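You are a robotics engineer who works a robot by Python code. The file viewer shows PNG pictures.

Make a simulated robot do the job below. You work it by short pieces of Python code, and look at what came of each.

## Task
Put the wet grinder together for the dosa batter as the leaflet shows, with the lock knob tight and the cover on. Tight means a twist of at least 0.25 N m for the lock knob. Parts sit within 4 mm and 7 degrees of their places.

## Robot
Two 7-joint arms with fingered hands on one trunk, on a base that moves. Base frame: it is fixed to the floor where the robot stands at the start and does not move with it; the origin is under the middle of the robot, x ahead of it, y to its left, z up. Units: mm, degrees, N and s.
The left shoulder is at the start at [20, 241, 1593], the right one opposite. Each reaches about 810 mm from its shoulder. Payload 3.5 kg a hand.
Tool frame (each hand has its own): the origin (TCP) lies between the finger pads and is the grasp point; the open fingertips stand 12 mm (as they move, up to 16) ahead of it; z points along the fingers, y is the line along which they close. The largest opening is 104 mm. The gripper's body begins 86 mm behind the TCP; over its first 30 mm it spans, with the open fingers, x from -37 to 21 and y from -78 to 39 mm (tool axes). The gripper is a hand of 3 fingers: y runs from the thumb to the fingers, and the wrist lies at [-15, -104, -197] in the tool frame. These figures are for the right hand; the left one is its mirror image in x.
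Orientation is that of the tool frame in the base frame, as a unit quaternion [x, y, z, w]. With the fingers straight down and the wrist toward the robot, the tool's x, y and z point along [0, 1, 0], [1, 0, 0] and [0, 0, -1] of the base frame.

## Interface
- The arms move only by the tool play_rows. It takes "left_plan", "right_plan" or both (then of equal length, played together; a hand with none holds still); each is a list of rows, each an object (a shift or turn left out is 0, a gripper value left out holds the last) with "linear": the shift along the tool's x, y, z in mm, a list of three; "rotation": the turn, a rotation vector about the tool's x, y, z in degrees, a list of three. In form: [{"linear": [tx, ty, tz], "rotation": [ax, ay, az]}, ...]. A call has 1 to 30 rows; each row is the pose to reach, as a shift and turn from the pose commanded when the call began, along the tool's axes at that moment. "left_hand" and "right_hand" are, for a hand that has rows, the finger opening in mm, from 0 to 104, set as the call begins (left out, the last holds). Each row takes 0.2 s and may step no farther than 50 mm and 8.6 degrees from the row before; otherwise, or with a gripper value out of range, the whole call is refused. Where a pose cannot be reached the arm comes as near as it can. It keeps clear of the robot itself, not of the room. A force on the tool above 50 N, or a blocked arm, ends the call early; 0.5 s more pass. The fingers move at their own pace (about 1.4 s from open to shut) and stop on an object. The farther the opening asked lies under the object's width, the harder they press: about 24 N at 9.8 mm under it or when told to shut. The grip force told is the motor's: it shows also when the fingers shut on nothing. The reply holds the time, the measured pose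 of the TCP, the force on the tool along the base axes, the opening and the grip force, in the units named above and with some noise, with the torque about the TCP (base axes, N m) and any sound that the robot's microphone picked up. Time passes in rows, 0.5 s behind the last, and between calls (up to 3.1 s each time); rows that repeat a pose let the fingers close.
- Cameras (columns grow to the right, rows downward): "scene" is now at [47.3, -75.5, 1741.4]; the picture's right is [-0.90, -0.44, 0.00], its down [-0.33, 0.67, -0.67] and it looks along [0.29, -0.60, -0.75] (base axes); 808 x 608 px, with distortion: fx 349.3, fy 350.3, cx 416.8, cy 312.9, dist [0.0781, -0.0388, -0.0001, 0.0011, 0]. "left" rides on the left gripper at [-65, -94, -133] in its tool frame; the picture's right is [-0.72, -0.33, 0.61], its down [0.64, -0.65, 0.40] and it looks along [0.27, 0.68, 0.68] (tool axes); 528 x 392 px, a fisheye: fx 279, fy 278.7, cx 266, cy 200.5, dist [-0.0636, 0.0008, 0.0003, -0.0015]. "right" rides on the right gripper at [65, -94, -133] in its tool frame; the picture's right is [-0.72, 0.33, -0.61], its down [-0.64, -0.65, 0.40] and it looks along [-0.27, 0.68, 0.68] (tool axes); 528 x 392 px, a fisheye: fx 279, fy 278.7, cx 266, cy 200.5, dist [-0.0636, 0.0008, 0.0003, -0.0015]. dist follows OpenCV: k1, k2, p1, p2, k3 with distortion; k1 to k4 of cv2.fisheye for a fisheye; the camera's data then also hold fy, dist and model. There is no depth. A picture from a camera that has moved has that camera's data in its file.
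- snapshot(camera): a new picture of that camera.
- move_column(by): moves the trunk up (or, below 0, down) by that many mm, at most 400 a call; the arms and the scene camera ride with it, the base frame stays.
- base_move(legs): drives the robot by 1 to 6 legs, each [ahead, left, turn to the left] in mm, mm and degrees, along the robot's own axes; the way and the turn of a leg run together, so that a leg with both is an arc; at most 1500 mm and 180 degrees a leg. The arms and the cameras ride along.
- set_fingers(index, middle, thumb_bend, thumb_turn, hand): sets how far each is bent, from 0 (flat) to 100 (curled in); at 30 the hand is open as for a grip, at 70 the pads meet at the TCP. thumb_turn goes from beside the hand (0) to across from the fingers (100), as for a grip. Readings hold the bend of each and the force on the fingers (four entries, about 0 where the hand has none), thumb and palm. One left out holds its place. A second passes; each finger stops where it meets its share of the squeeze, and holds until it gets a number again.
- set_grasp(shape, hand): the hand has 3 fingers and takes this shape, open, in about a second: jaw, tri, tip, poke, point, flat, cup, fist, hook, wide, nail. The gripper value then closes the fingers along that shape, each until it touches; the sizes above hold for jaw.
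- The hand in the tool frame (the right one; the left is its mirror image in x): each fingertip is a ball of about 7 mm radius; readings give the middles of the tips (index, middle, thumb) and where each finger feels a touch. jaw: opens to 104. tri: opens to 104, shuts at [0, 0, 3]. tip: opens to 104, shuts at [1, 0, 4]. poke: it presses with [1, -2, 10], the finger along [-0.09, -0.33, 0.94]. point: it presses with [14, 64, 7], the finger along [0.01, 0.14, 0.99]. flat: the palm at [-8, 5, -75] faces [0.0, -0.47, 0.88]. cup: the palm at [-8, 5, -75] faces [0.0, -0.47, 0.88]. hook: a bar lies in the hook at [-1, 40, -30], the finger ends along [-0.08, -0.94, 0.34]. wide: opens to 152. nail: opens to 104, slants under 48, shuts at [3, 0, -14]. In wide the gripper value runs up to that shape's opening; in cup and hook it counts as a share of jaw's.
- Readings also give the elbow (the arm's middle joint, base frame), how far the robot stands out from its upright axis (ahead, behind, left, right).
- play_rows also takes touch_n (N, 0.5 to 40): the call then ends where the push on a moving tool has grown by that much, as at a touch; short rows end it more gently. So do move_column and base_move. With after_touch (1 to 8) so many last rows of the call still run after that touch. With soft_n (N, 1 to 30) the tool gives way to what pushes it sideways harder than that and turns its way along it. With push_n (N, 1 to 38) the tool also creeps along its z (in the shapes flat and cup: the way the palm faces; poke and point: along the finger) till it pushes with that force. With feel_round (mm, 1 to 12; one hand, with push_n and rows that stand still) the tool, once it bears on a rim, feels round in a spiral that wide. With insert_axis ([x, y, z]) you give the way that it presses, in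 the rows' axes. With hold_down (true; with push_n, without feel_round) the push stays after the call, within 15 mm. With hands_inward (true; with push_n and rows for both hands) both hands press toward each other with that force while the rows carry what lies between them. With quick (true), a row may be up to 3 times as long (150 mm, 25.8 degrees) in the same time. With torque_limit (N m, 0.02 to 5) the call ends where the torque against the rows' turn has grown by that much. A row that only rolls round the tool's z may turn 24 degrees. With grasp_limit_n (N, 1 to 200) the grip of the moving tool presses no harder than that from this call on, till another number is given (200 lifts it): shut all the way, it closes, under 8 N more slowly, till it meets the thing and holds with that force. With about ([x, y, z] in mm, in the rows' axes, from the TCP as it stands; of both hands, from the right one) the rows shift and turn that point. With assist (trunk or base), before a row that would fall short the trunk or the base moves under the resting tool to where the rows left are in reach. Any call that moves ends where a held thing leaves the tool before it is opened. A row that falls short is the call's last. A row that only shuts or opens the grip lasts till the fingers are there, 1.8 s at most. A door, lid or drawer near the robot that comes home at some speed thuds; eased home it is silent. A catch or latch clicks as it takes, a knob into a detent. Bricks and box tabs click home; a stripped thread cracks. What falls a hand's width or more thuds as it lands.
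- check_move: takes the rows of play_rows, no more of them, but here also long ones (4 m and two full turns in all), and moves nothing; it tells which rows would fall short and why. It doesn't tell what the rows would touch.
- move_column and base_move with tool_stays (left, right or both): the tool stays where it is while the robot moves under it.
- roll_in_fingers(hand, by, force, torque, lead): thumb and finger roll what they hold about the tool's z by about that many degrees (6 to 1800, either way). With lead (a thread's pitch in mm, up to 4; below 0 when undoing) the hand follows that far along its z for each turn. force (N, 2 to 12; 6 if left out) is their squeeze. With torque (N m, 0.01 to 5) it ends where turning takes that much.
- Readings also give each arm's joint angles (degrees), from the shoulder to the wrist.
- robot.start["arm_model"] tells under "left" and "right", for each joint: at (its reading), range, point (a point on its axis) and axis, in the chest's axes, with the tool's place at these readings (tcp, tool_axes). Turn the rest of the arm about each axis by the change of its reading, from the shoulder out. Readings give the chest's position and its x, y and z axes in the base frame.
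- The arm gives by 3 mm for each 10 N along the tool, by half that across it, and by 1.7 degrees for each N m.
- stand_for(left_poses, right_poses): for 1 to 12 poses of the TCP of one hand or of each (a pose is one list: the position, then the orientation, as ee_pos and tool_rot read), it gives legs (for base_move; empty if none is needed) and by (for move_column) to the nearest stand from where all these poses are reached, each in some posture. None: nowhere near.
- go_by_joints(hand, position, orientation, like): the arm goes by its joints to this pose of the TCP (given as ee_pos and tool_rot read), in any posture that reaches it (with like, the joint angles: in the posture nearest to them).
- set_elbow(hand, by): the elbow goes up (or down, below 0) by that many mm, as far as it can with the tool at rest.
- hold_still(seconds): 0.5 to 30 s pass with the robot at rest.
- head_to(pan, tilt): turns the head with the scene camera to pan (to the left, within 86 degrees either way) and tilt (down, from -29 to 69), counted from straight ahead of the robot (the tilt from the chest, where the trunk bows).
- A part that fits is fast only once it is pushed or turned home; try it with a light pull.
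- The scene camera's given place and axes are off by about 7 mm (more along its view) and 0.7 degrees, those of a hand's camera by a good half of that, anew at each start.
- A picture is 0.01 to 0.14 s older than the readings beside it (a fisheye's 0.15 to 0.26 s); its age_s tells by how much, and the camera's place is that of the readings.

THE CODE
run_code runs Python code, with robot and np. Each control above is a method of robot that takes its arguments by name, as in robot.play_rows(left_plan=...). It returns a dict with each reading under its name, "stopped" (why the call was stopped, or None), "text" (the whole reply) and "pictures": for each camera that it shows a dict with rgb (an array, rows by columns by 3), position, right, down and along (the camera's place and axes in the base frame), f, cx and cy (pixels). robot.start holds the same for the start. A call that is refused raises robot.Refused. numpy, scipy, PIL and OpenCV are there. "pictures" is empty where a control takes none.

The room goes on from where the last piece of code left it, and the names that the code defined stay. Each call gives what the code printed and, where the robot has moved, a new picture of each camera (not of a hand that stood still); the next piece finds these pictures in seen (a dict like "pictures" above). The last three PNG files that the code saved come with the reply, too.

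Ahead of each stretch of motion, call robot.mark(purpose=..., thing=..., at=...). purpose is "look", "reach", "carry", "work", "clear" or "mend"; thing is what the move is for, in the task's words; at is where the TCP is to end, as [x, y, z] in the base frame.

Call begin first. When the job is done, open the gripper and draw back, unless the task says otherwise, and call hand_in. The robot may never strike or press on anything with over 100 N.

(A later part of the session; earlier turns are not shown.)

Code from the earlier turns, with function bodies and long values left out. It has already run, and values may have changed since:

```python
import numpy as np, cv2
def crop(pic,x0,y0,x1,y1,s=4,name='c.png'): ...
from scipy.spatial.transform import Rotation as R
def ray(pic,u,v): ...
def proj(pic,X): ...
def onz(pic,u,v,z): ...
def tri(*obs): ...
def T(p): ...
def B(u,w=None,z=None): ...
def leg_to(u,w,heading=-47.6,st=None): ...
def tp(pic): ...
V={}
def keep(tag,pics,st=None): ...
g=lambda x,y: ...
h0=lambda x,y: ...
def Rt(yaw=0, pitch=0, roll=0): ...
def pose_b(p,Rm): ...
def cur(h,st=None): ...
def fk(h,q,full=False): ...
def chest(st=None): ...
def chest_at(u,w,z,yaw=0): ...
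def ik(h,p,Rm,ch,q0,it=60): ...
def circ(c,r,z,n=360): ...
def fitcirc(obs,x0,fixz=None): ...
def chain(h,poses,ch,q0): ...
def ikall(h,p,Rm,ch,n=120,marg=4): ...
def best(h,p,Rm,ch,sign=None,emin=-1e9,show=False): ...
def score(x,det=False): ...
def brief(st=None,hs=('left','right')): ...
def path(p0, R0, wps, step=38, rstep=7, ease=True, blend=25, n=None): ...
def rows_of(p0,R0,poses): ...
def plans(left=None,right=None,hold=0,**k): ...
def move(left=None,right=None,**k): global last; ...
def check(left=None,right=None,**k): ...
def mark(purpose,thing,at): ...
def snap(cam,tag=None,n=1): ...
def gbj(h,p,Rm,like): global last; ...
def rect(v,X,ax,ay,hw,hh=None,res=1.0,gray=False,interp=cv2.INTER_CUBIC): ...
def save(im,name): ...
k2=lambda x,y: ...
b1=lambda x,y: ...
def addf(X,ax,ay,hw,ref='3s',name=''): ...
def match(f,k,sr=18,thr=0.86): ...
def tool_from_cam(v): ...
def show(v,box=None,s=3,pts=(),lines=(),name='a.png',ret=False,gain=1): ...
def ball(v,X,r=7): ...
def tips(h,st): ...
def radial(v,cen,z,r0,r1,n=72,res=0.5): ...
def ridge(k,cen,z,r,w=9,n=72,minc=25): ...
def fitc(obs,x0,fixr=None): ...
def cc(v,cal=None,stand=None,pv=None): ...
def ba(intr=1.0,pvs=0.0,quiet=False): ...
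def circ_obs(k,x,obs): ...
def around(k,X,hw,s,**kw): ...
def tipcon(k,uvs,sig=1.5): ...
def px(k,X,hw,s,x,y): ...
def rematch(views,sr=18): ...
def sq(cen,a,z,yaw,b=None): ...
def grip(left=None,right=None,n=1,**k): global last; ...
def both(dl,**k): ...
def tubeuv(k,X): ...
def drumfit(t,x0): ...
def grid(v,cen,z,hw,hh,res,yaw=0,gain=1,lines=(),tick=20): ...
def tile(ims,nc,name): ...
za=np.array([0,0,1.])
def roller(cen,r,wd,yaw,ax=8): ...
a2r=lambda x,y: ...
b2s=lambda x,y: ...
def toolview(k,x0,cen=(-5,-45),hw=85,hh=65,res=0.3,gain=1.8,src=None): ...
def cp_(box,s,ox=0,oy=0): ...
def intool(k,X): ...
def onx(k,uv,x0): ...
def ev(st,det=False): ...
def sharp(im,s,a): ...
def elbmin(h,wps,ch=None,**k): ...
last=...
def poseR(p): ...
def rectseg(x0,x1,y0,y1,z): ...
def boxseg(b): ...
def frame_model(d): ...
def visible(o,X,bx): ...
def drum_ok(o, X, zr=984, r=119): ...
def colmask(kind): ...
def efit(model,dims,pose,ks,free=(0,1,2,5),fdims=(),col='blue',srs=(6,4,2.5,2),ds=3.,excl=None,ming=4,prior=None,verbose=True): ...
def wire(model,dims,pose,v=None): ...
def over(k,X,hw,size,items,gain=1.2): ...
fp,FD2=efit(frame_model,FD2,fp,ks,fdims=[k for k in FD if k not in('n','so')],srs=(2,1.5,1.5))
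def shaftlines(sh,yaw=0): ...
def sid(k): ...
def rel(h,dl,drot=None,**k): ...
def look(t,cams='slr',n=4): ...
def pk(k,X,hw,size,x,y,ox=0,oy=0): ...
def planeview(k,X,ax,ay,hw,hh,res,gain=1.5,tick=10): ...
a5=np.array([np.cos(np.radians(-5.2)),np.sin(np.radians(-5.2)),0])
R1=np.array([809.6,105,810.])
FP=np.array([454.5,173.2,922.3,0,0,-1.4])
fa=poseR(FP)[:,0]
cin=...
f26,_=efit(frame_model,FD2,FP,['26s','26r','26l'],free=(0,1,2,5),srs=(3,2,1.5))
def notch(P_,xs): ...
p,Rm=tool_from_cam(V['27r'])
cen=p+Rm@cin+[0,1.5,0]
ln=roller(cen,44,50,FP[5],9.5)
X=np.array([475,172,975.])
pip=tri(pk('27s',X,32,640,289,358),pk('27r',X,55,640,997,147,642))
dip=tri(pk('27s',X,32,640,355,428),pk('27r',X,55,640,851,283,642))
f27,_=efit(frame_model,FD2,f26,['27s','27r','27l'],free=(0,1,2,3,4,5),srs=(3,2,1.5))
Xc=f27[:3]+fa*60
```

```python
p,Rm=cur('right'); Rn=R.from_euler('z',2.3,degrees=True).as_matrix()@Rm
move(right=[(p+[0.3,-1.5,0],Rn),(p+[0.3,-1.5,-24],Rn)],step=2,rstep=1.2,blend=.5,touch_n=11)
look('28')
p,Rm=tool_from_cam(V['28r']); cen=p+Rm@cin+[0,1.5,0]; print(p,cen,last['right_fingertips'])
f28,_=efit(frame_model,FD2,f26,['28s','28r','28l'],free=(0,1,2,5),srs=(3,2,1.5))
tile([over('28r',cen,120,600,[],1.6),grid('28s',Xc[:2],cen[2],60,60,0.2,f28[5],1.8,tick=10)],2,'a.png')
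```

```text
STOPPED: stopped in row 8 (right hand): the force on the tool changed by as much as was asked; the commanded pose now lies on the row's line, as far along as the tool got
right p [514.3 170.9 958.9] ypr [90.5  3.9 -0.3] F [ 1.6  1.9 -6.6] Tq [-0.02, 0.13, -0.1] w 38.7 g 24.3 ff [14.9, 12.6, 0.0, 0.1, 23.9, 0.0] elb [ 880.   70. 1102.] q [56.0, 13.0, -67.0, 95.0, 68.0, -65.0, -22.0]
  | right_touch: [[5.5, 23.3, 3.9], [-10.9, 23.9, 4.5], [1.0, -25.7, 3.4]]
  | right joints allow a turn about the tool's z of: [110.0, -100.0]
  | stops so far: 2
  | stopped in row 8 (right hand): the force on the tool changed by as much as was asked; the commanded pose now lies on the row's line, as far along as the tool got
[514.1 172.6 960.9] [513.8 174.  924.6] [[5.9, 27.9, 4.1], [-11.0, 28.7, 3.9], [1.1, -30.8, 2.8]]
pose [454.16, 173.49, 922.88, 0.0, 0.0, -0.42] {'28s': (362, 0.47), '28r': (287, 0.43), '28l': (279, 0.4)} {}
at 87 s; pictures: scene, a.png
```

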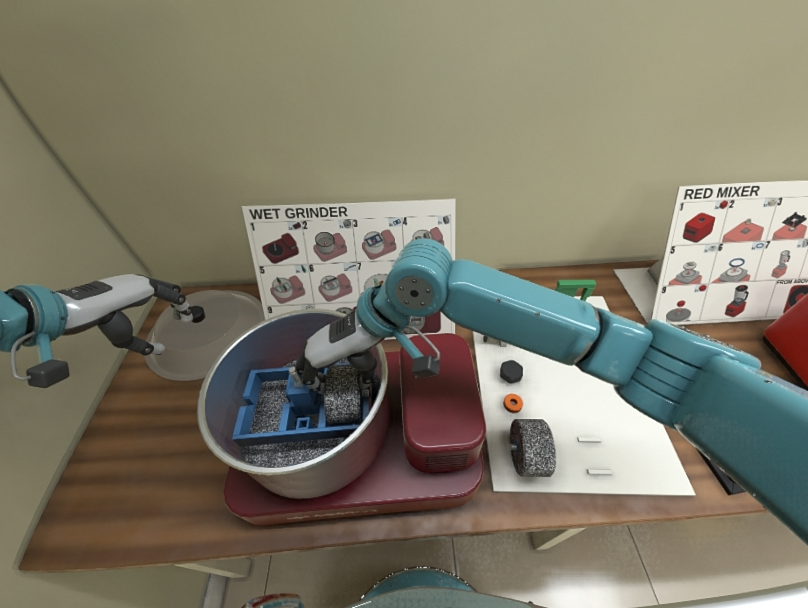

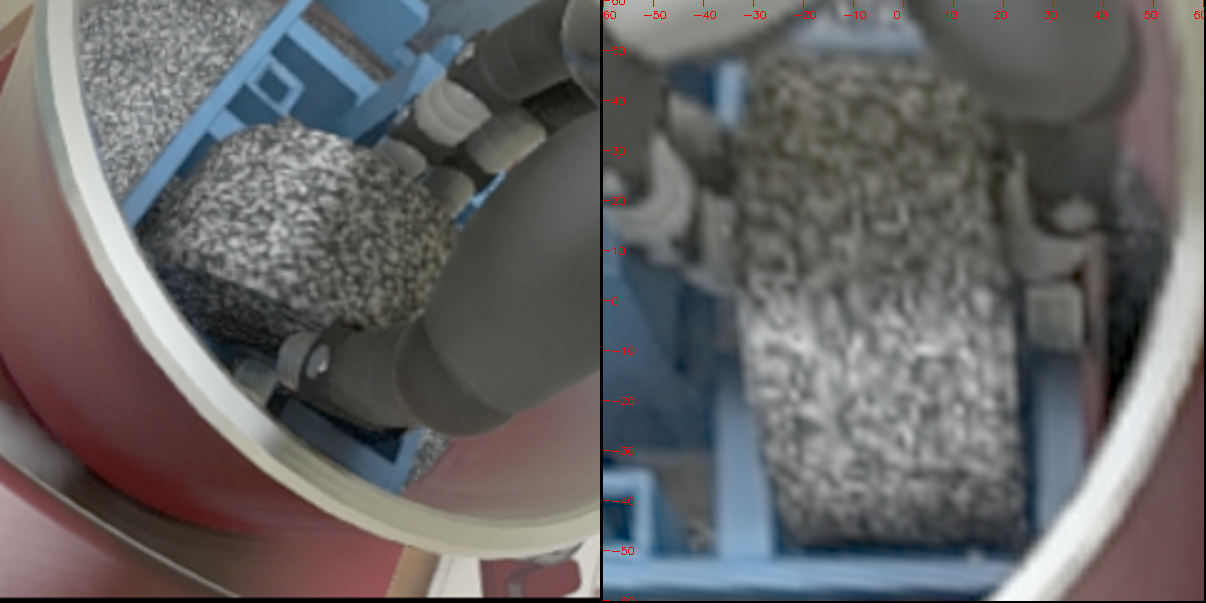

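```python
X=np.array([475,172,975.])
def onxs(k,kt,uv,x0):
    o,d=ray(cc(k),*uv);p,Rm=tool_from_cam(V[kt]);o=Rm.T@(o-p);d=Rm.T@d;return o+d*(x0-o[0])/d[0]
for x0 in(-4,-7,-10): print(x0,onxs('27s','27r',pk('27s',X,32,640,214,245)[1:],x0),onxs('25s','25r',pk('25s',X+[0,0,60],36,640,843,857,642,642)[1:],x0))
print(onxs('25s','25r',pk('25s',X+[0,0,60],36,640,908,972,642,642)[1:],17.3))
look('28',n=10)
p,Rm=tool_from_cam(V['28r'])
tile([planeview('28l',np.array([470,174,975.]),np.array([0,-1,0.]),-za,45,45,0.15,2.0),planeview('28s',np.array([470,182,975.]),np.array([1,0,0.]),-za,45,45,0.15,2.0)],2,'a.png')
print(last['text'])
```

```text
-4 [ -4.   53.9 -27.1] [ -4.   52.7 -31.5]
-7 [ -7.   55.4 -22.2] [ -7.   54.2 -27.4]
-10 [-10.   56.8 -17.2] [-10.   55.8 -23.3]
[ 17.3  39.9 -33.6]
clock: 86.8
left_ee_pos: [656.8, -704.6, 999.7]
left_tool_rot: [0.985, 0.148, 0.014, 0.088]
left_wrist_force: [0.2, -0.4, 0.0]
left_wrist_torque: [-0.01, 0.0, -0.02]
left_gripper_width: 39.1
left_grasp_force: 0.0
left_shape: jaw
left_bend: [55.0, 55.0, 55.0, 100.0]
left_finger forces: [0.0, 0.0, 0.0, 0.0, 0.1, 0.0]
left_fingertips: [[-5.6, 26.7, 4.3], [11.0, 26.9, 3.2], [-0.1, -27.4, 3.3]]
left_joint angles: [47.4, 77.6, -56.8, 112.4, 66.8, -34.9, 13.0]
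left_elbow: [556.8, -303.4, 1221.4]
right_ee_pos: [413.4, -806.5, 958.9]
right_tool_rot: [0.399, 0.916, 0.03, 0.016]
right_wrist_force: [0.1, -2.5, -6.6]
right_wrist_torque: [0.1, -0.08, -0.1]
right_gripper_width: 38.7
right_grasp_force: 24.3
right_shape: jaw
right_bend: [54.0, 54.0, 55.0, 100.0]
right_finger forces: [14.9, 12.6, 0.0, 0.1, 23.9, 0.0]
right_fingertips: [[5.9, 27.9, 4.1], [-11.0, 28.7, 3.9], [1.1, -30.8, 2.8]]
right_touch: [[5.5, 23.3, 3.9], [-10.9, 23.9, 4.5], [1.0, -25.7, 3.4]]
right_joint angles: [56.3, 13.4, -66.7, 95.3, 67.8, -65.2, -22.3]
right_elbow: [74.8, -978.6, 1102.3]
right joints allow a turn about the tool's z of: [110.0, -100.0]
trunk travel left (down, up): [-373.0, 381.0]
robot x, y, heading: [87.8, -573.8, -47.4]
stands out: [543.0, 240.0, 598.0, 350.0]
chest position: [105.0, -593.9, 1278.6]
chest axes: [[0.6751, -0.7337, -0.077], [0.7359, 0.6771, 0.0003], [0.0519, -0.0569, 0.997]]
head pan, tilt: [-5.0, 49.9]
stops so far: 2
stopped in row 8 (right hand): the force on the tool changed by as much as was asked; the commanded pose now lies on the row's line, as far along as the tool got
at 87 s; pictures: a.png
```

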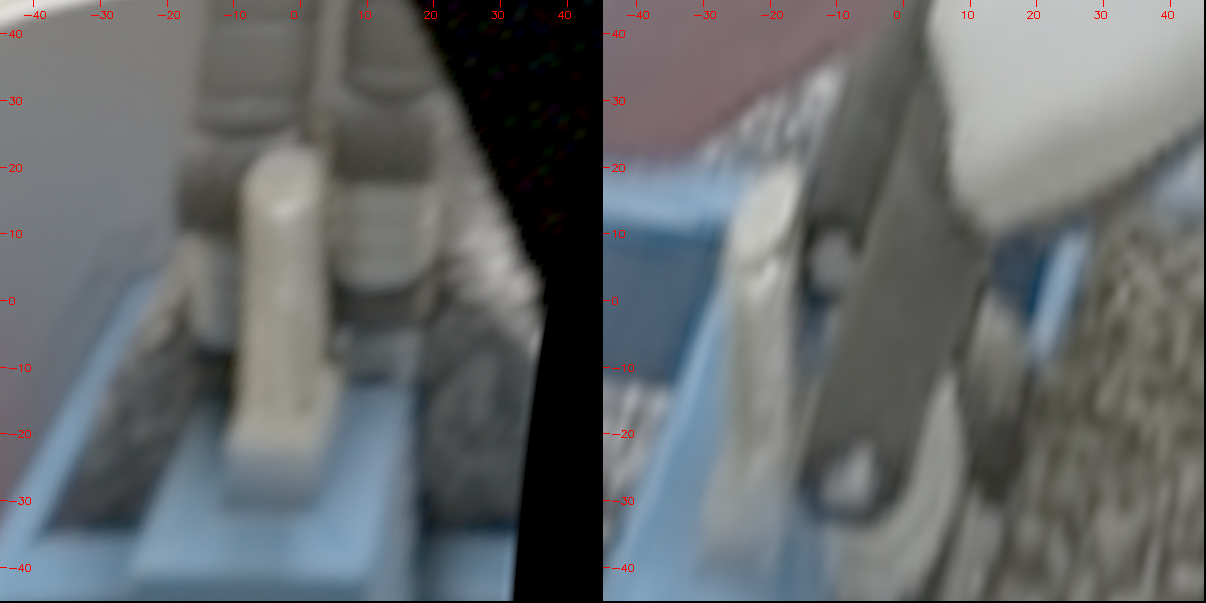

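```python
p,Rm=cur('right'); pc=tool_from_cam(V['28r'])[0]; cen=p+np.array([0,1.5,-36.3])
def about(p,Rm,c_,axis,ang):
    Q=R.from_rotvec(np.array(axis)*ang,degrees=True).as_matrix(); return c_+Q@(p-c_),Q@Rm
wps=[(p+[0,0,5],Rm)]
for a_ in(6,12,18,24):
    q,Rq=about(p,Rm,cen,fa,-a_); wps.append((q+[0,0,7],Rq))
print(wps[-1][0],R.from_matrix(wps[-1][1]@Rt().T).as_euler('ZXY',degrees=True))
r=check(right=wps,step=5,rstep=4,blend=1)
mark('mend','right roller stone',wps[-1][0])
move(right=wps,step=5,rstep=4,blend=1,touch_n=8)
look('29')
p,Rm=tool_from_cam(V['29r']); cen=p+Rm@(cin+[-1.5,0,0]); print(p,cen,last['right_fingertips'])
ln=roller(cen,44,50,0,9.5)
tile([over('29r',cen,120,600,[ln],1.6),grid('29s',Xc[:2],cen[2],60,60,0.2,-.5,1.8,tick=10),over('29l',cen+[-30,0,30],70,600,[ln],1.8)],2,'a.png')
```

```text
[514.7 185.8 963.4] [88.8  4.3 23.7]
9 rows: every row is in reach
right fingertips at the last pose, as now bent (base frame): [[439.0, -792.0, 965.0], [449.0, -804.0, 958.0], [398.0, -835.0, 960.0]]
right p [513.7 185.1 964.1] ypr [89.2  3.6 23.7] F [ 0.   0.5 -9. ] Tq [0.1, -0.07, -0.02] w 38.5 g 23.8 ff [14.2, 9.5, 0.1, 0.0, 24.6, 0.0] elb [ 834.   82. 1118.] q [60.0, 4.0, -60.0, 67.0, 90.0, -77.0, -33.0]
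  | right_touch: [[6.1, 23.5, 3.9], [-10.9, 24.0, 2.8], [-1.0, -25.7, 2.5]]
  | right joints allow a turn about the tool's z of: [150.0, -30.0]
  | stops so far: 2
[513.4 186.4 963.5] [513.4 172.9 929.7] [[5.9, 27.9, 4.1], [-11.0, 28.7, 3.9], [-1.4, -31.8, 3.8]]
at 89 s; pictures: scene, right, a.png
```

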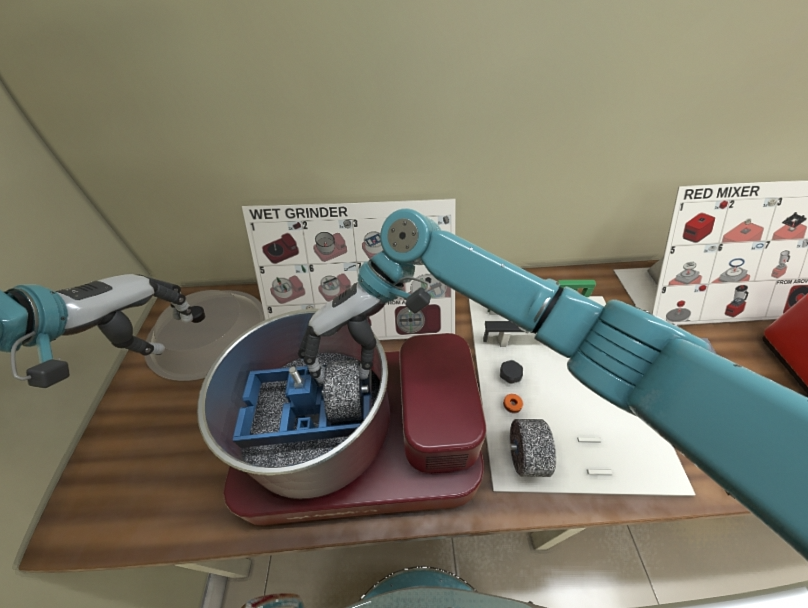

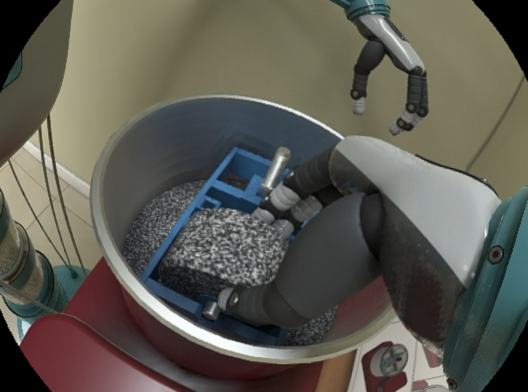

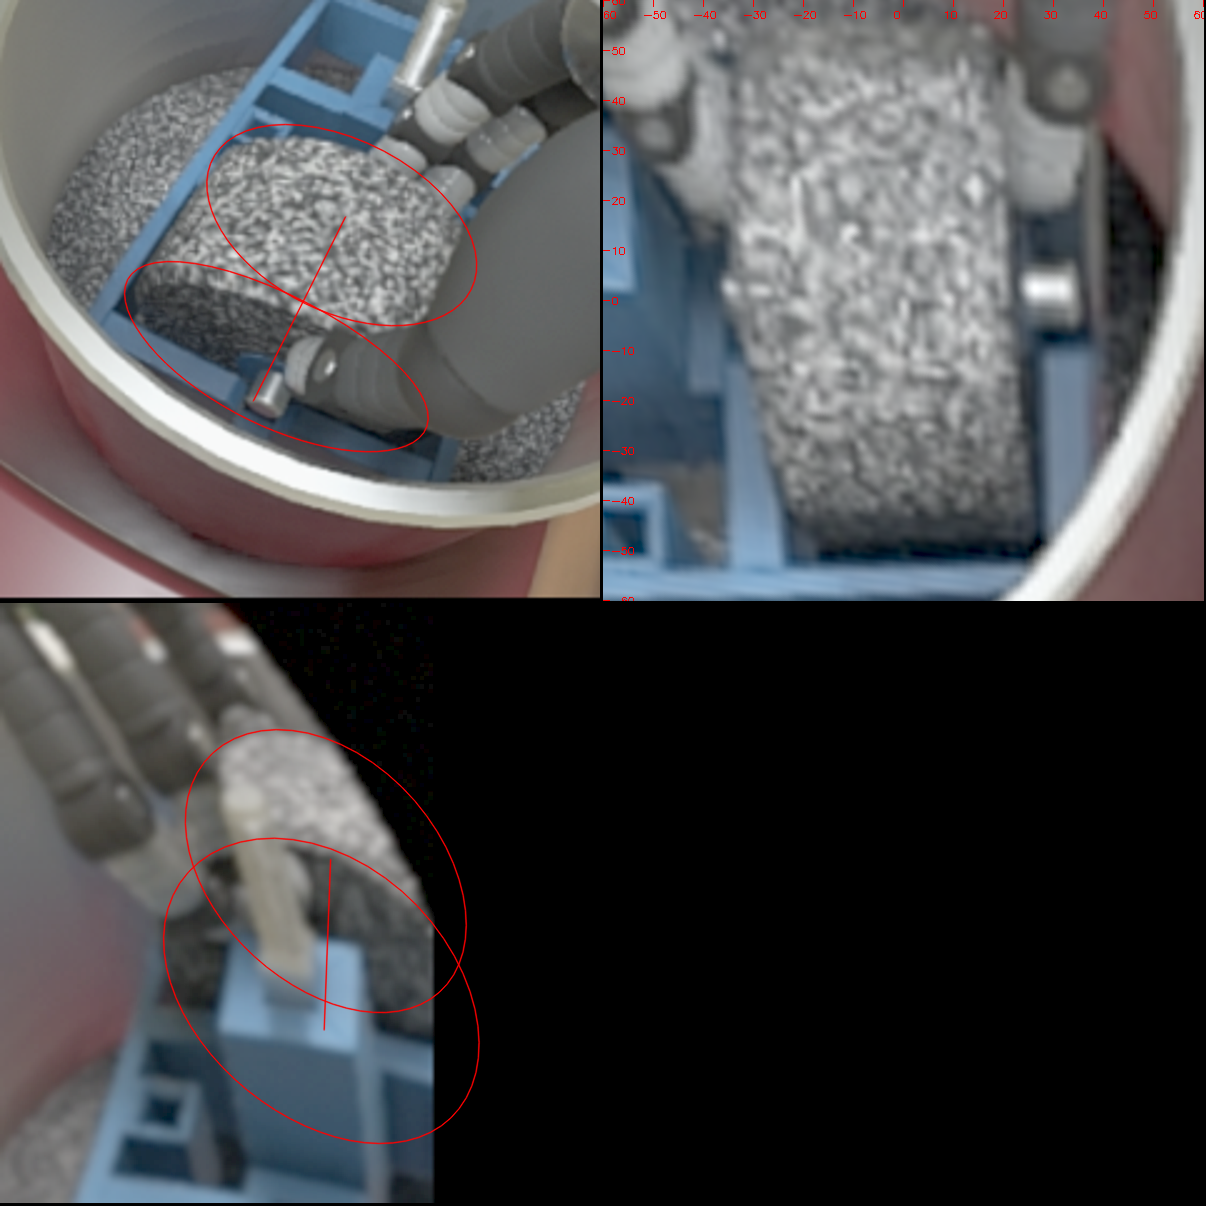

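```python
look('29',n=8)
f29,_=efit(frame_model,FD2,f28,['29s','29r','29l'],free=(0,1,2,5),srs=(3,2,1.5))
for k in('29s','29r'): efit(frame_model,FD2,f29,[k],free=(0,1),srs=(3,2,1.5))
X=f29[:3]+fa*92+[0,0,6]
tile([over('29r',X,25,600,[notch(f29,(86.5,95.5))],1.6),over('29s',X,16,600,[notch(f29,(86.5,95.5))],1.6)],2,'a.png')
```

```text
pose [453.96, 173.0, 921.82, 0.0, 0.0, 0.2] {'29s': (429, 0.48), '29r': (211, 0.48), '29l': (255, 0.42)} {}
pose [453.9, 172.0, 921.82, 0.0, 0.0, 0.2] {'29s': (439, 0.3)} {}
pose [453.8, 173.99, 921.82, 0.0, 0.0, 0.2] {'29r': (240, 0.54)} {}
at 89 s; pictures: a.png
```

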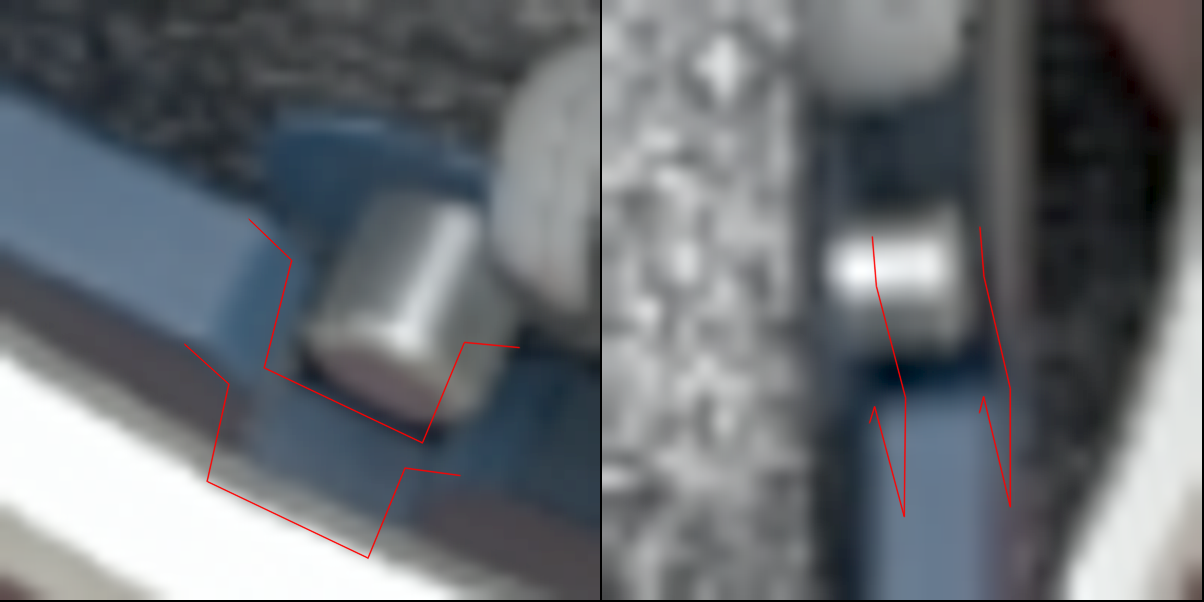

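```python
mark('carry','right roller stone',[513.5,183,940])
rel('right',[[0,-2.3,-1],[0,-2.3,-30]],step=2.5,blend=.5,touch_n=10)
look('30')
p,Rm=tool_from_cam(V['30r']); print(p,last['right_fingertips'])
f30,_=efit(frame_model,FD2,f29,['30s','30r','30l'],free=(0,1,2,5),srs=(3,2,1.5))
X=f30[:3]+fa*80
tile([over('30r',X,70,600,[notch(f30,(86.5,95.5))],1.6),over('30s',X,50,600,[notch(f30,(86.5,95.5))],1.6)],2,'a.png')
```

```text
STOPPED: stopped in row 14 (right hand): the force on the tool changed by as much as was asked; the commanded pose now lies on the row's line, as far along as the tool got
right p [513.9 182.8 942.8] ypr [89.2  3.4 24.1] F [-0.6  1.3 -4.4] Tq [0.08, -0.02, 0.02] w 38.5 g 23.7 ff [14.9, 9.1, 0.1, 0.0, 23.7, 0.1] elb [ 831.   81. 1112.] q [58.0, 3.0, -61.0, 64.0, 89.0, -76.0, -36.0]
  | right_touch: [[5.3, 23.8, 4.0], [-10.7, 23.9, 4.1], [0.6, -25.8, 3.5]]
  | right joints allow a turn about the tool's z of: [150.0, -30.0]
  | stops so far: 2
  | stopped in row 14 (right hand): the force on the tool changed by as much as was asked; the commanded pose now lies on the row's line, as far along as the tool got
[513.8 183.1 941.7] [[5.9, 27.9, 4.1], [-11.0, 28.7, 3.9], [1.1, -30.9, 3.6]]
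pose [454.27, 171.68, 922.9, 0.0, 0.0, -0.34] {'30s': (456, 0.3), '30r': (223, 0.34), '30l': (224, 0.55)} {}
at 92 s; pictures: scene, right, a.png
```

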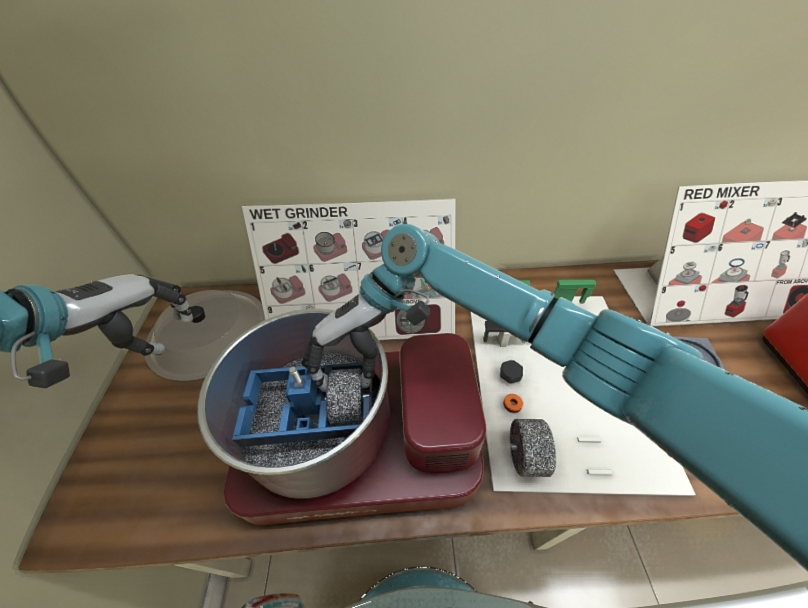

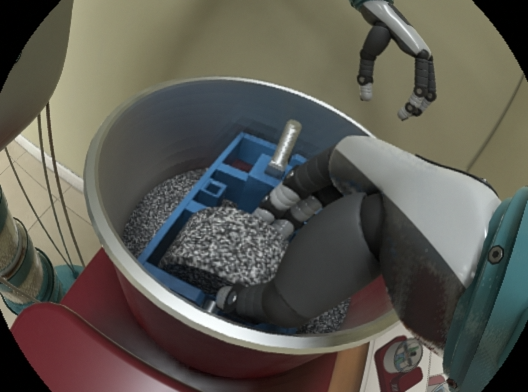

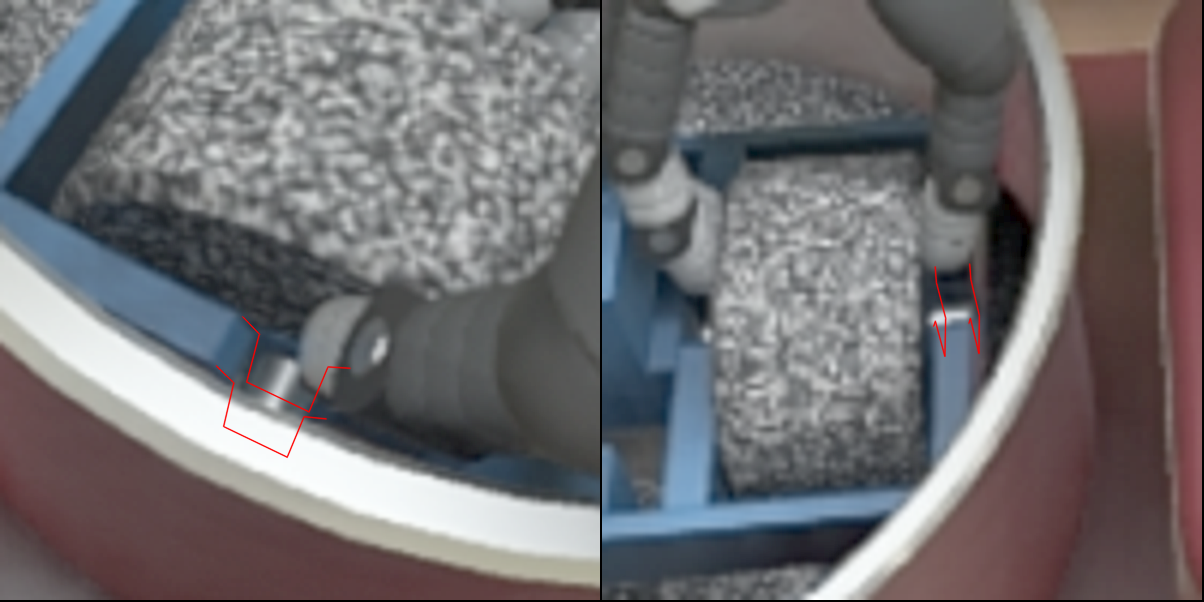

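```python
mark('clear','right roller stone',[514,183,1040])
grip(right=47)
tile([planeview(k,np.array([905,437,820.]),a5,-za,125,65,0.4,1.3,tick=20) for k in('23s','16s','2r','3s','14r','17r')],2,'a.png')
tile([over('23s',[905,420,830],65,620,[],1.3),over('17r',[965,430,830],60,620,[],1.3),over('14r',[840,437,830],50,620,[],1.3),over('23r',[900,437,830],60,620,[],1.3)],2,'b.png')
```

```text
right p [514.  182.  941.4] ypr [89.3  3.7 24. ] F [ 1.5  0.3 -0.8] Tq [0.01, 0.06, -0.01] w 49.3 g 0.1 ff [5.3, 0.4, 0.1, 0.1, 0.1, 0.0] elb [ 832.   78. 1112.] q [58.0, 3.0, -61.0, 64.0, 89.0, -76.0, -36.0]
  | left_mean force: [-0.09, 0.04, -0.26]
  | right_mean force: [0.22, -0.4, -1.79]
  | right_touch: [[6.6, 46.6, -16.3], -, -]
  | right joints allow a turn about the tool's z of: [150.0, -30.0]
  | stops so far: 2
at 93 s; pictures: scene, right, a.png, b.png
```

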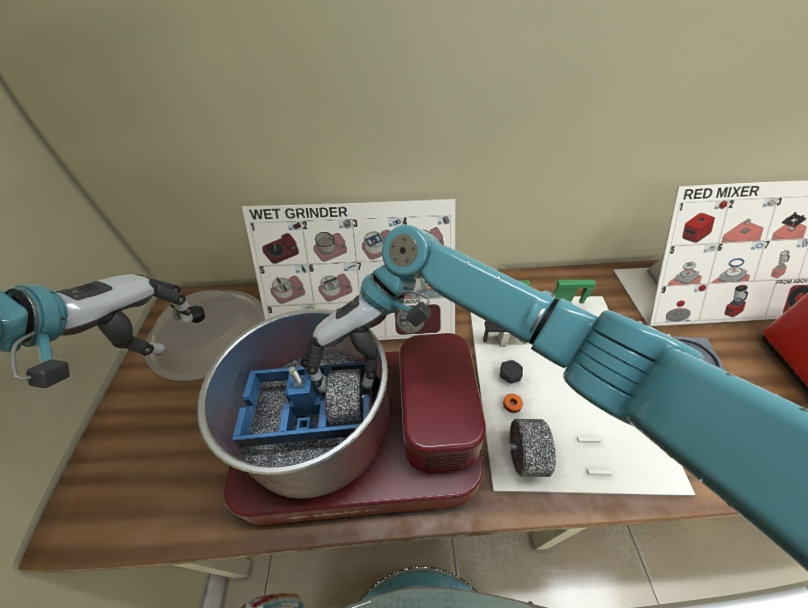

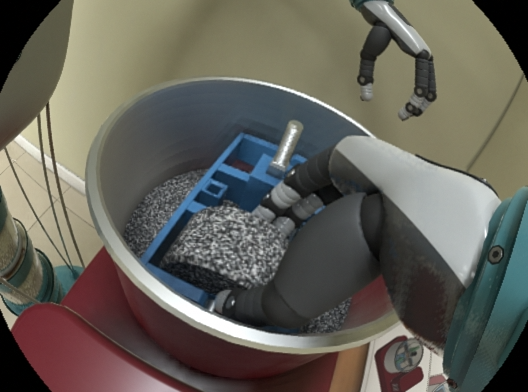

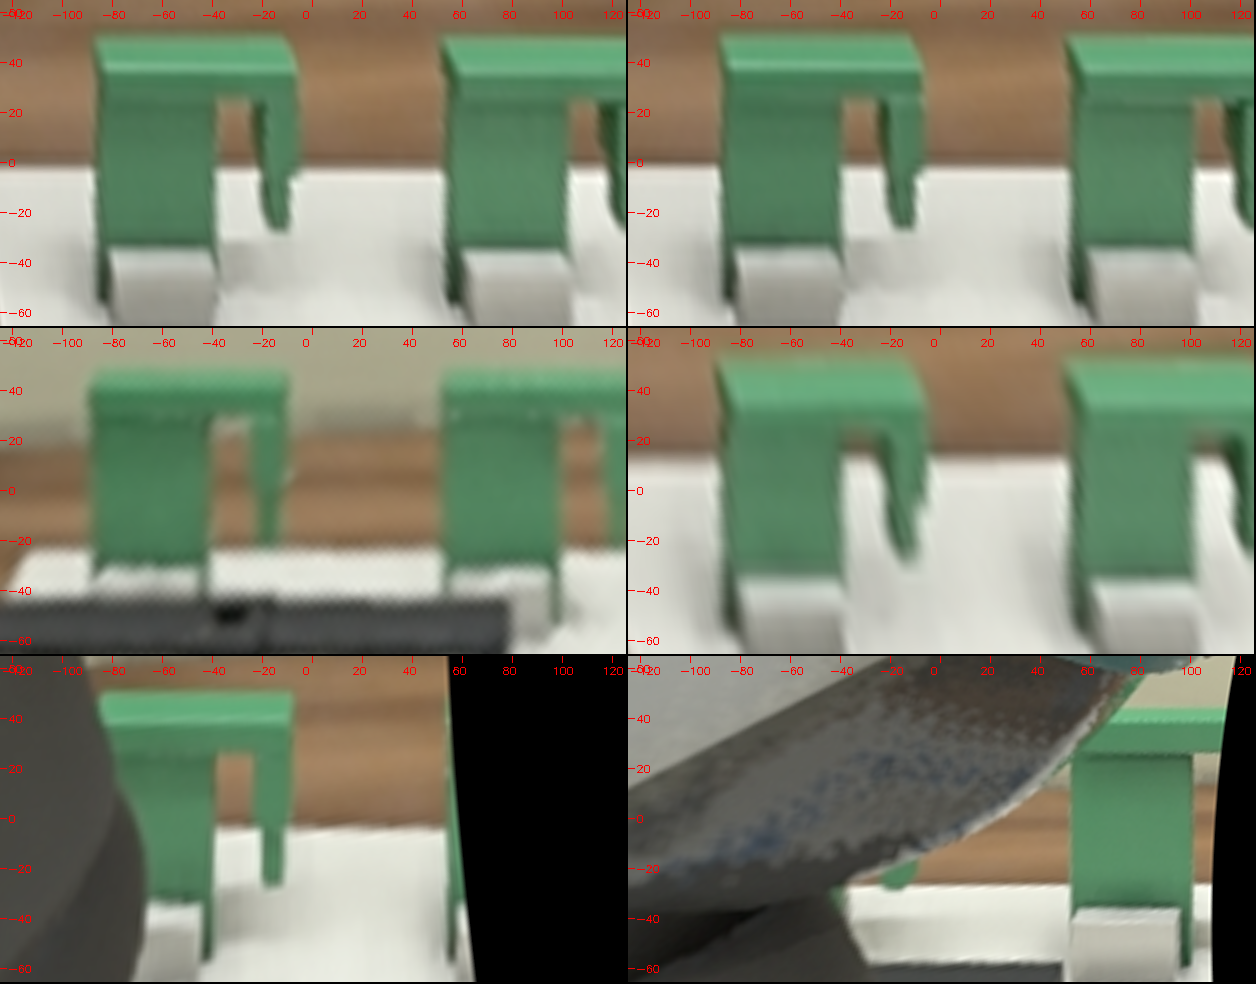

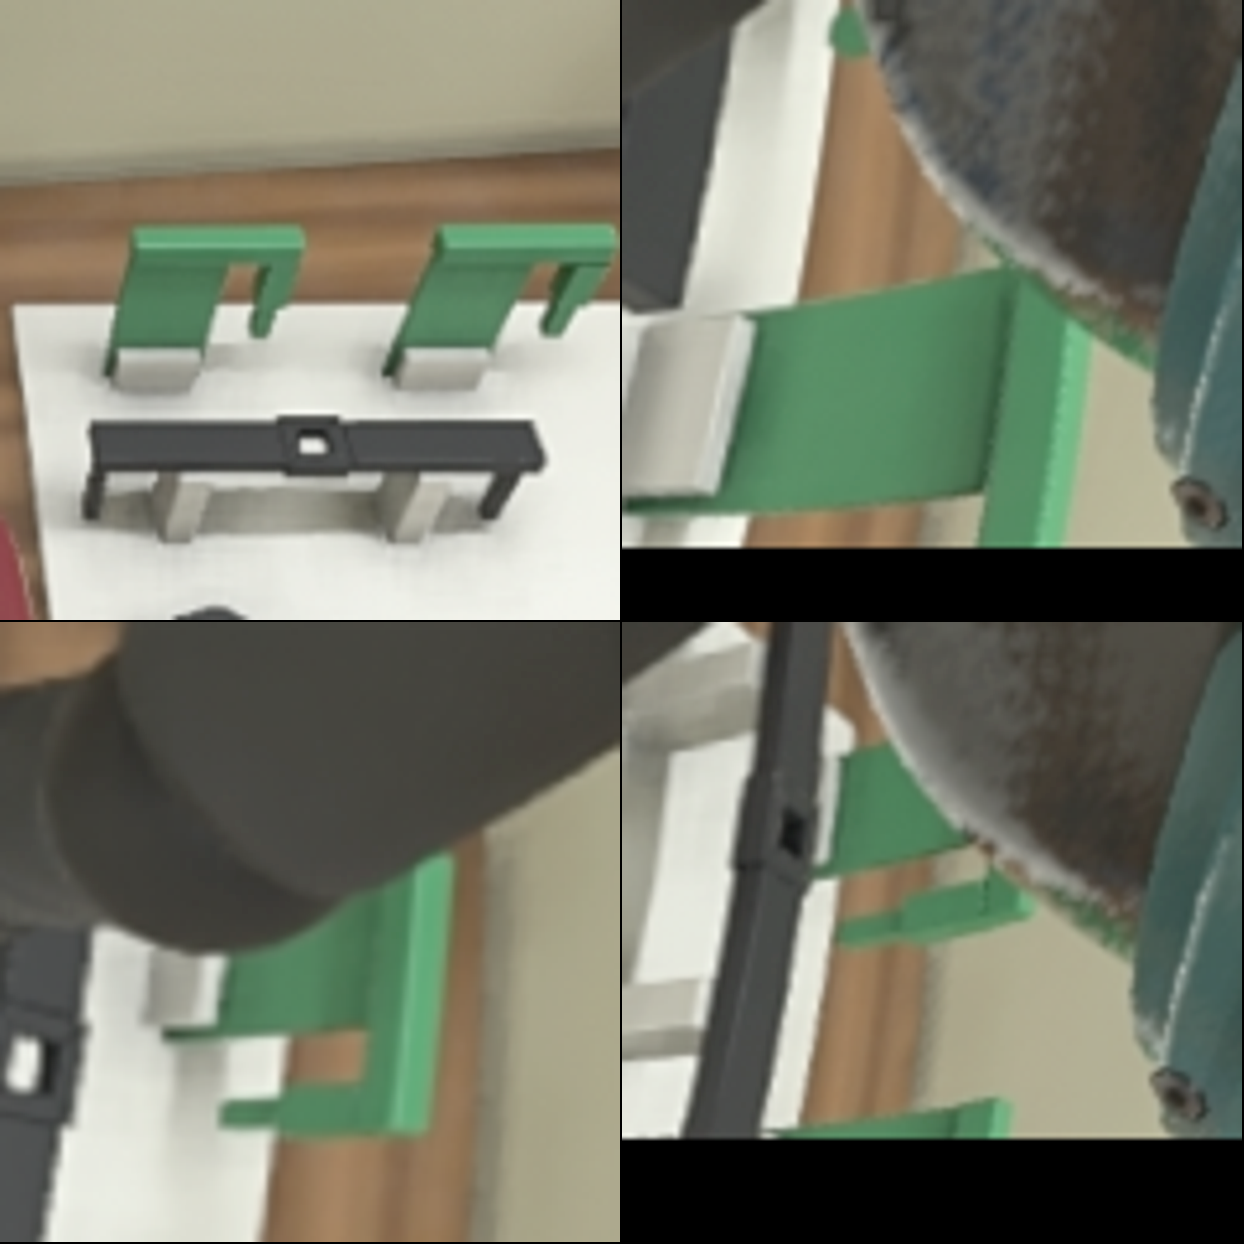

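```python
for z in(930,940,950): print(z,[onz(cc('16s'),u_,v_,z).round(0).tolist() for u_,v_ in[(404,400),(479,400),(440,336),(445,444)]],[onz(cc('3s'),u_,v_,z).round(0).tolist() for u_,v_ in[(472,415),(521,410)]])
p,Rm=cur('right');pl,Rl=cur('left')
W2=np.array([905,437,0.])+a5*93+[0,0,856]; W1=np.array([905,437,0.])-a5*47+[0,0,856]; print(W1,W2)
RgL=Rt(-90-5.2,3); g1=R1+[1.0,0,36]-2.0*RgL[:,0]
Rw=[(p+[1.5,1,40],Rm),(p+[3,3,105],Rm),([740,260,1055],Rt(50,2,10)),([W2[0],W2[1]-10,950],Rt(-5.2))]
Lw=[(pl+[5,-10,65],Rt(-40,8)),([400,200,1070],Rt(-70,5)),([700,130,1050],Rt(-92,3)),(g1+[0,0,110],RgL),(g1+[0,0,50],RgL)]
print(elbmin('left',Lw,step=34))
r=check(left=Lw,right=Rw,step=34,blend=18)
n=len(plans(Lw,Rw,step=34,blend=18)['left_plan'])
for a_,b_ in zip(path(pl,Rl,Lw,n=n,step=34,blend=18),path(p,Rm,Rw,n=n,step=34,blend=18)): print(a_[0].round(0),b_[0].round(0))
```

```text
930 [[603.0, 148.0, 930.0], [715.0, 139.0, 930.0], [673.0, 262.0, 930.0], [656.0, 79.0, 930.0]] [[596.0, 155.0, 930.0], [716.0, 157.0, 930.0]]
940 [[603.0, 143.0, 940.0], [713.0, 134.0, 940.0], [671.0, 254.0, 940.0], [655.0, 75.0, 940.0]] [[594.0, 150.0, 940.0], [712.0, 153.0, 940.0]]
950 [[603.0, 139.0, 950.0], [711.0, 129.0, 950.0], [670.0, 247.0, 950.0], [654.0, 71.0, 950.0]] [[592.0, 146.0, 950.0], [709.0, 148.0, 950.0]]
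[858.2 441.3 856. ] [997.6 428.6 856. ]
[65, 65, 66, 69, 74, 80, 89, 100, 113, 129, 149, 172, 198, 226, 255, 287, 315, 340, 365, 390, 412, 421, 423, 424]
24 rows: every row is in reach
left fingertips at the last pose, as now bent (base frame): [[124.0, -968.0, 894.0], [135.0, -981.0, 894.0], [172.0, -939.0, 892.0]]
right fingertips at the last pose, as now bent (base frame): [[246.0, -1336.0, 947.0], [233.0, -1347.0, 948.0], [202.0, -1287.0, 949.0]]
[ 267.  257. 1016.] [515. 182. 957.]
[ 269.  252. 1045.] [516. 183. 987.]
[ 281.  246. 1064.] [ 516.  184. 1016.]
[ 309.  235. 1066.] [ 521.  186. 1041.]
[ 338.  224. 1067.] [ 544.  194. 1047.]
[ 367.  213. 1069.] [ 572.  203. 1049.]
[ 396.  202. 1070.] [ 599.  213. 1050.]
[ 427.  194. 1068.] [ 627.  222. 1051.]
[ 458.  186. 1066.] [ 655.  231. 1052.]
[ 490.  179. 1064.] [ 683.  241. 1053.]
[ 522.  172. 1062.] [ 710.  250. 1054.]
[ 553.  164. 1060.] [ 737.  260. 1053.]
[ 585.  157. 1058.] [ 762.  273. 1046.]
[ 617.  149. 1056.] [ 785.  288. 1036.]
[ 648.  142. 1053.] [ 809.  302. 1027.]
[ 680.  135. 1051.] [ 833.  317. 1017.]
[ 709.  128. 1042.] [ 856.  332. 1008.]
[ 733.  122. 1022.] [880. 346. 998.]
[ 758.  116. 1001.] [903. 361. 988.]
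[782. 110. 980.] [927. 375. 979.]
[804. 104. 958.] [950. 390. 969.]
[810. 103. 929.] [974. 404. 960.]
[810. 103. 906.] [991. 414. 953.]
[810. 103. 896.] [998. 419. 950.]
at 93 s; pictures: scene
```

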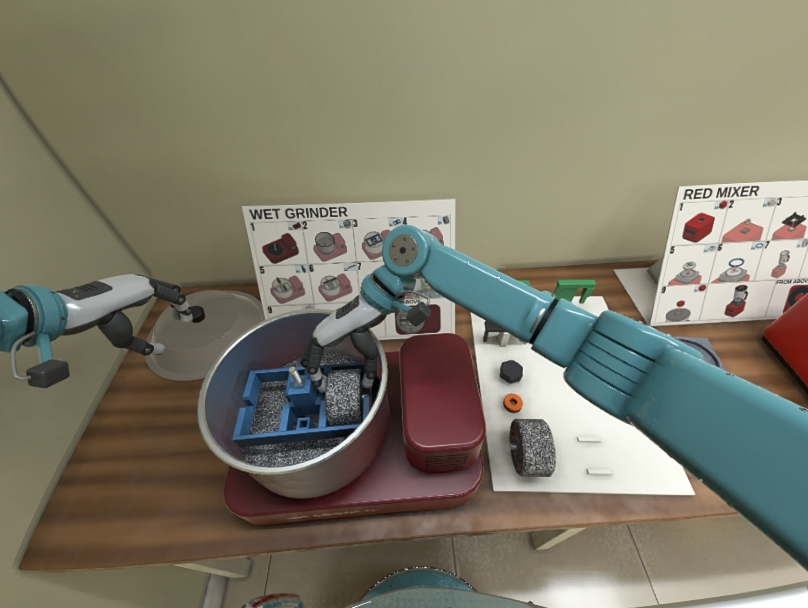

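```python
mark('reach','left roller stone',g1)
move(left=Lw,right=Rw,step=34,blend=18,left_hand=64,hold=1)
look('31')
f31,_=efit(frame_model,FD2,f30,['31s'],free=(0,1,5),srs=(3,2,1.5))
ln=roller(R1+[1,0,0],44,50,-5.2,9.5)
tile([over('31l',R1,100,600,[ln]),over('31s',R1,60,600,[ln]),over('31s',[470,174,930],80,600,[]),over('31r',[930,437,830],110,600,[])],2,'a.png')
```

```text
left p [811.4 101.8 896. ] ypr [-95.4   3.   -0.1] F [-0.1  0.1  0.2] Tq [0.02, 0.01, -0.02] w 63.0 g 0.1 ff [0.0, 0.1, 0.0, 0.0, 0.0, 0.1] elb [ 424.   71. 1118.] q [61.0, -8.0, -89.0, 75.0, 67.0, -48.0, -16.0]
right p [997.8 417.1 951.8] ypr [-5.  -0.  -0.1] F [ 0.9 -0.3  0.3] Tq [-0.01, 0.01, 0.0] w 46.6 g 0.0 ff [0.1, 0.0, 0.0, 0.1, 0.0, 0.0] elb [1023.   36. 1155.] q [59.0, 41.0, -46.0, 61.0, 48.0, -56.0, 16.0]
  | left joints allow a turn about the tool's z of: [40.0, -70.0]
  | right joints allow a turn about the tool's z of: [70.0, -40.0]
  | stops so far: 2
pose [454.47, 171.25, 922.9, 0.0, 0.0, -0.66] {'31s': (341, 0.34)} {}
at 99 s; pictures: scene, right, left, a.png
```

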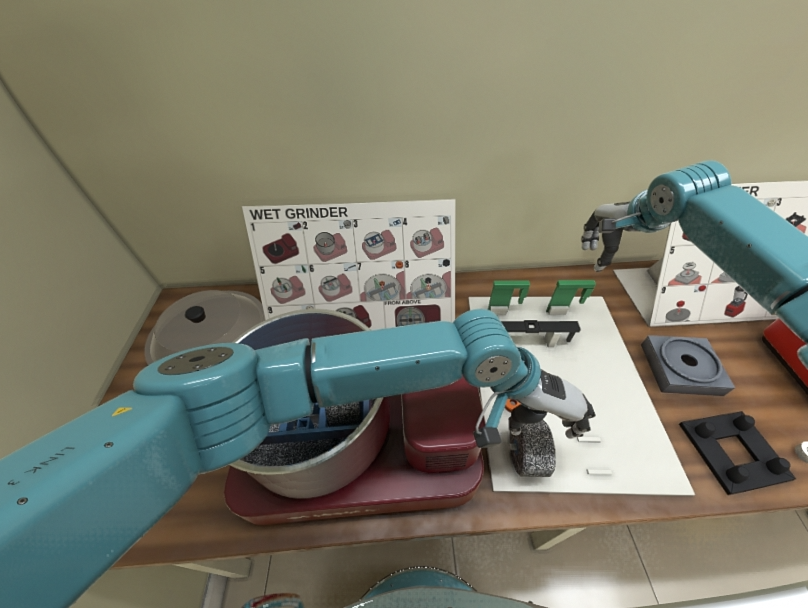

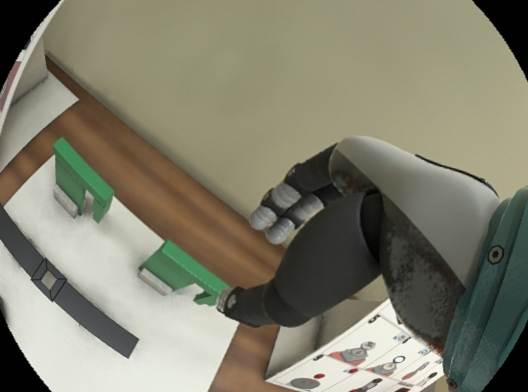

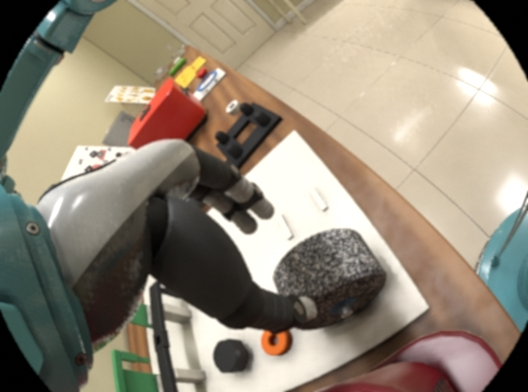

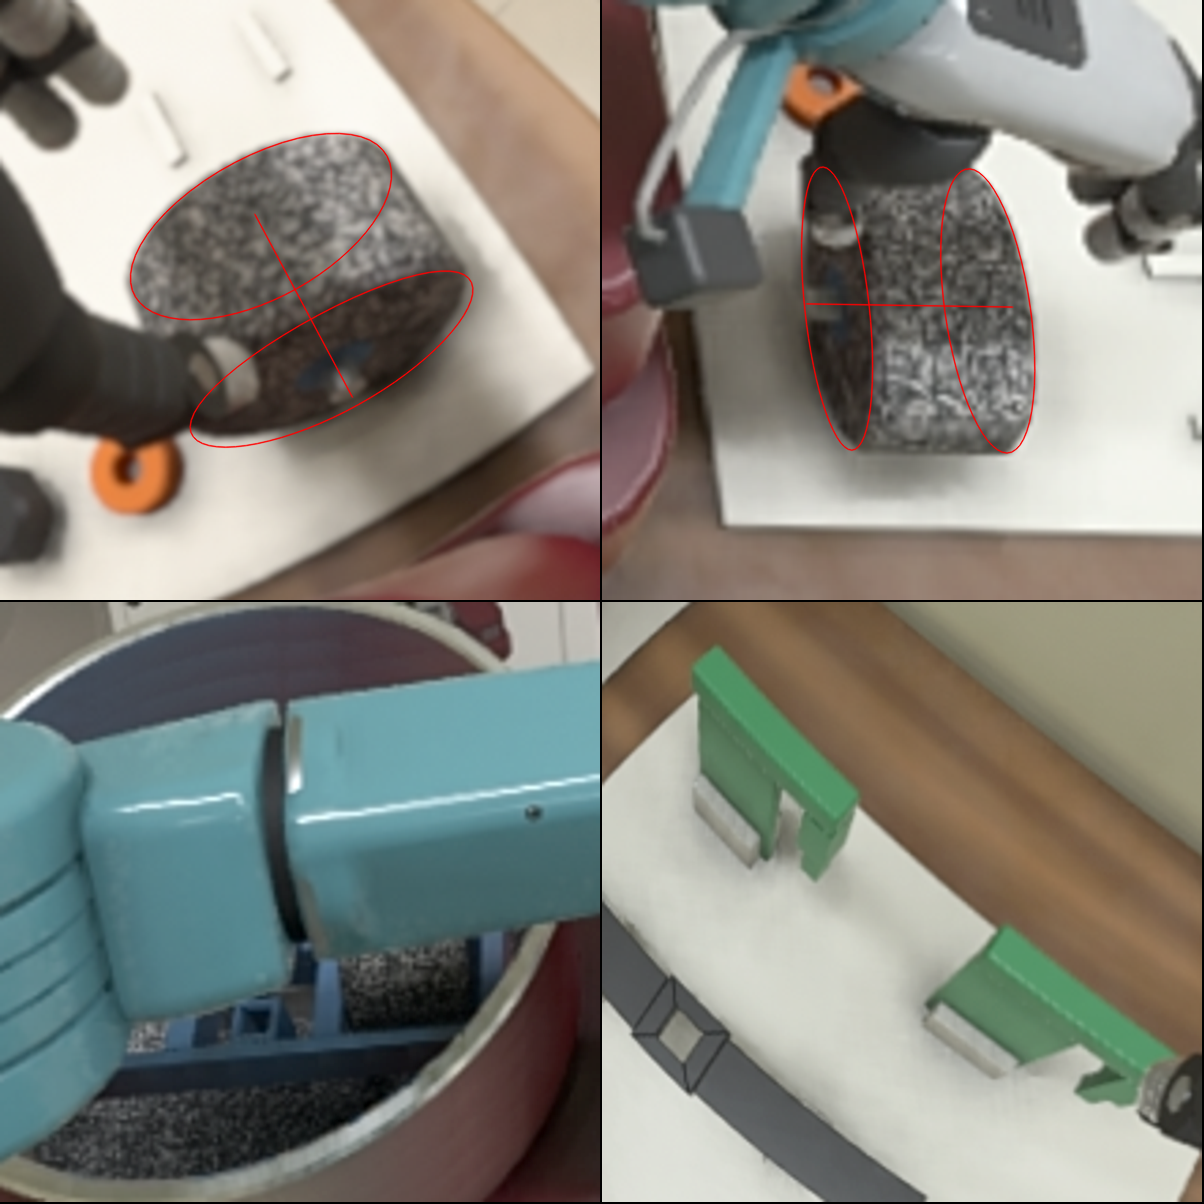

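```python
g1=R1+[1.3,0,35]-2.0*RgL[:,0]
move(left=[(g1,RgL)],step=15)
if not last['stopped']:
    grip(left=0); print(last['left_fingertips'])
    look('32','sl')
    p0L,R0L=tool_from_cam(V['32l']); cinL=R0L.T@(R1+[1,0,0]-p0L); print(p0L,cinL)
    tile([over('32l',R1,110,600,[ln]),over('32s',R1,60,600,[ln])],2,'a.png')
```

```text
left p [809.9 103.7 845. ] ypr [-94.9   2.8  -0.2] F [-0.7  0.1  0.5] Tq [0.03, -0.01, 0.0] w 63.0 g 0.1 ff [0.0, 0.0, 0.1, 0.0, 0.1, 0.1] elb [ 435.   58. 1101.] q [57.0, -9.0, -92.0, 67.0, 69.0, -43.0, -22.0]
  | left joints allow a turn about the tool's z of: [30.0, -60.0]
  | stops so far: 2
left p [809.7 103.8 844.9] ypr [-95.    2.8  -0.2] F [0.7 0.3 0.7] Tq [0.0, 0.05, -0.01] w 46.4 g 23.7 ff [10.5, 5.5, 0.1, 0.0, 14.7, 0.1] elb [ 434.   59. 1099.] q [57.0, -9.0, -92.0, 67.0, 68.0, -43.0, -22.0]
  | left_mean force: [-0.74, -0.49, -0.11]
  | left_touch: [[-6.3, 26.9, 3.4], [10.7, 26.6, 3.3], [-0.3, -23.2, 3.3]]
  | right_mean force: [0.05, -0.18, 0.03]
  | left joints allow a turn about the tool's z of: [30.0, -60.0]
  | stops so far: 2
[[-5.7, 31.4, 3.5], [10.2, 32.1, 4.1], [-0.2, -28.5, 3.8]]
[808.  103.6 844.7] [ 1.8  0.7 34.8]
at 101 s; pictures: scene, left, a.png
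```

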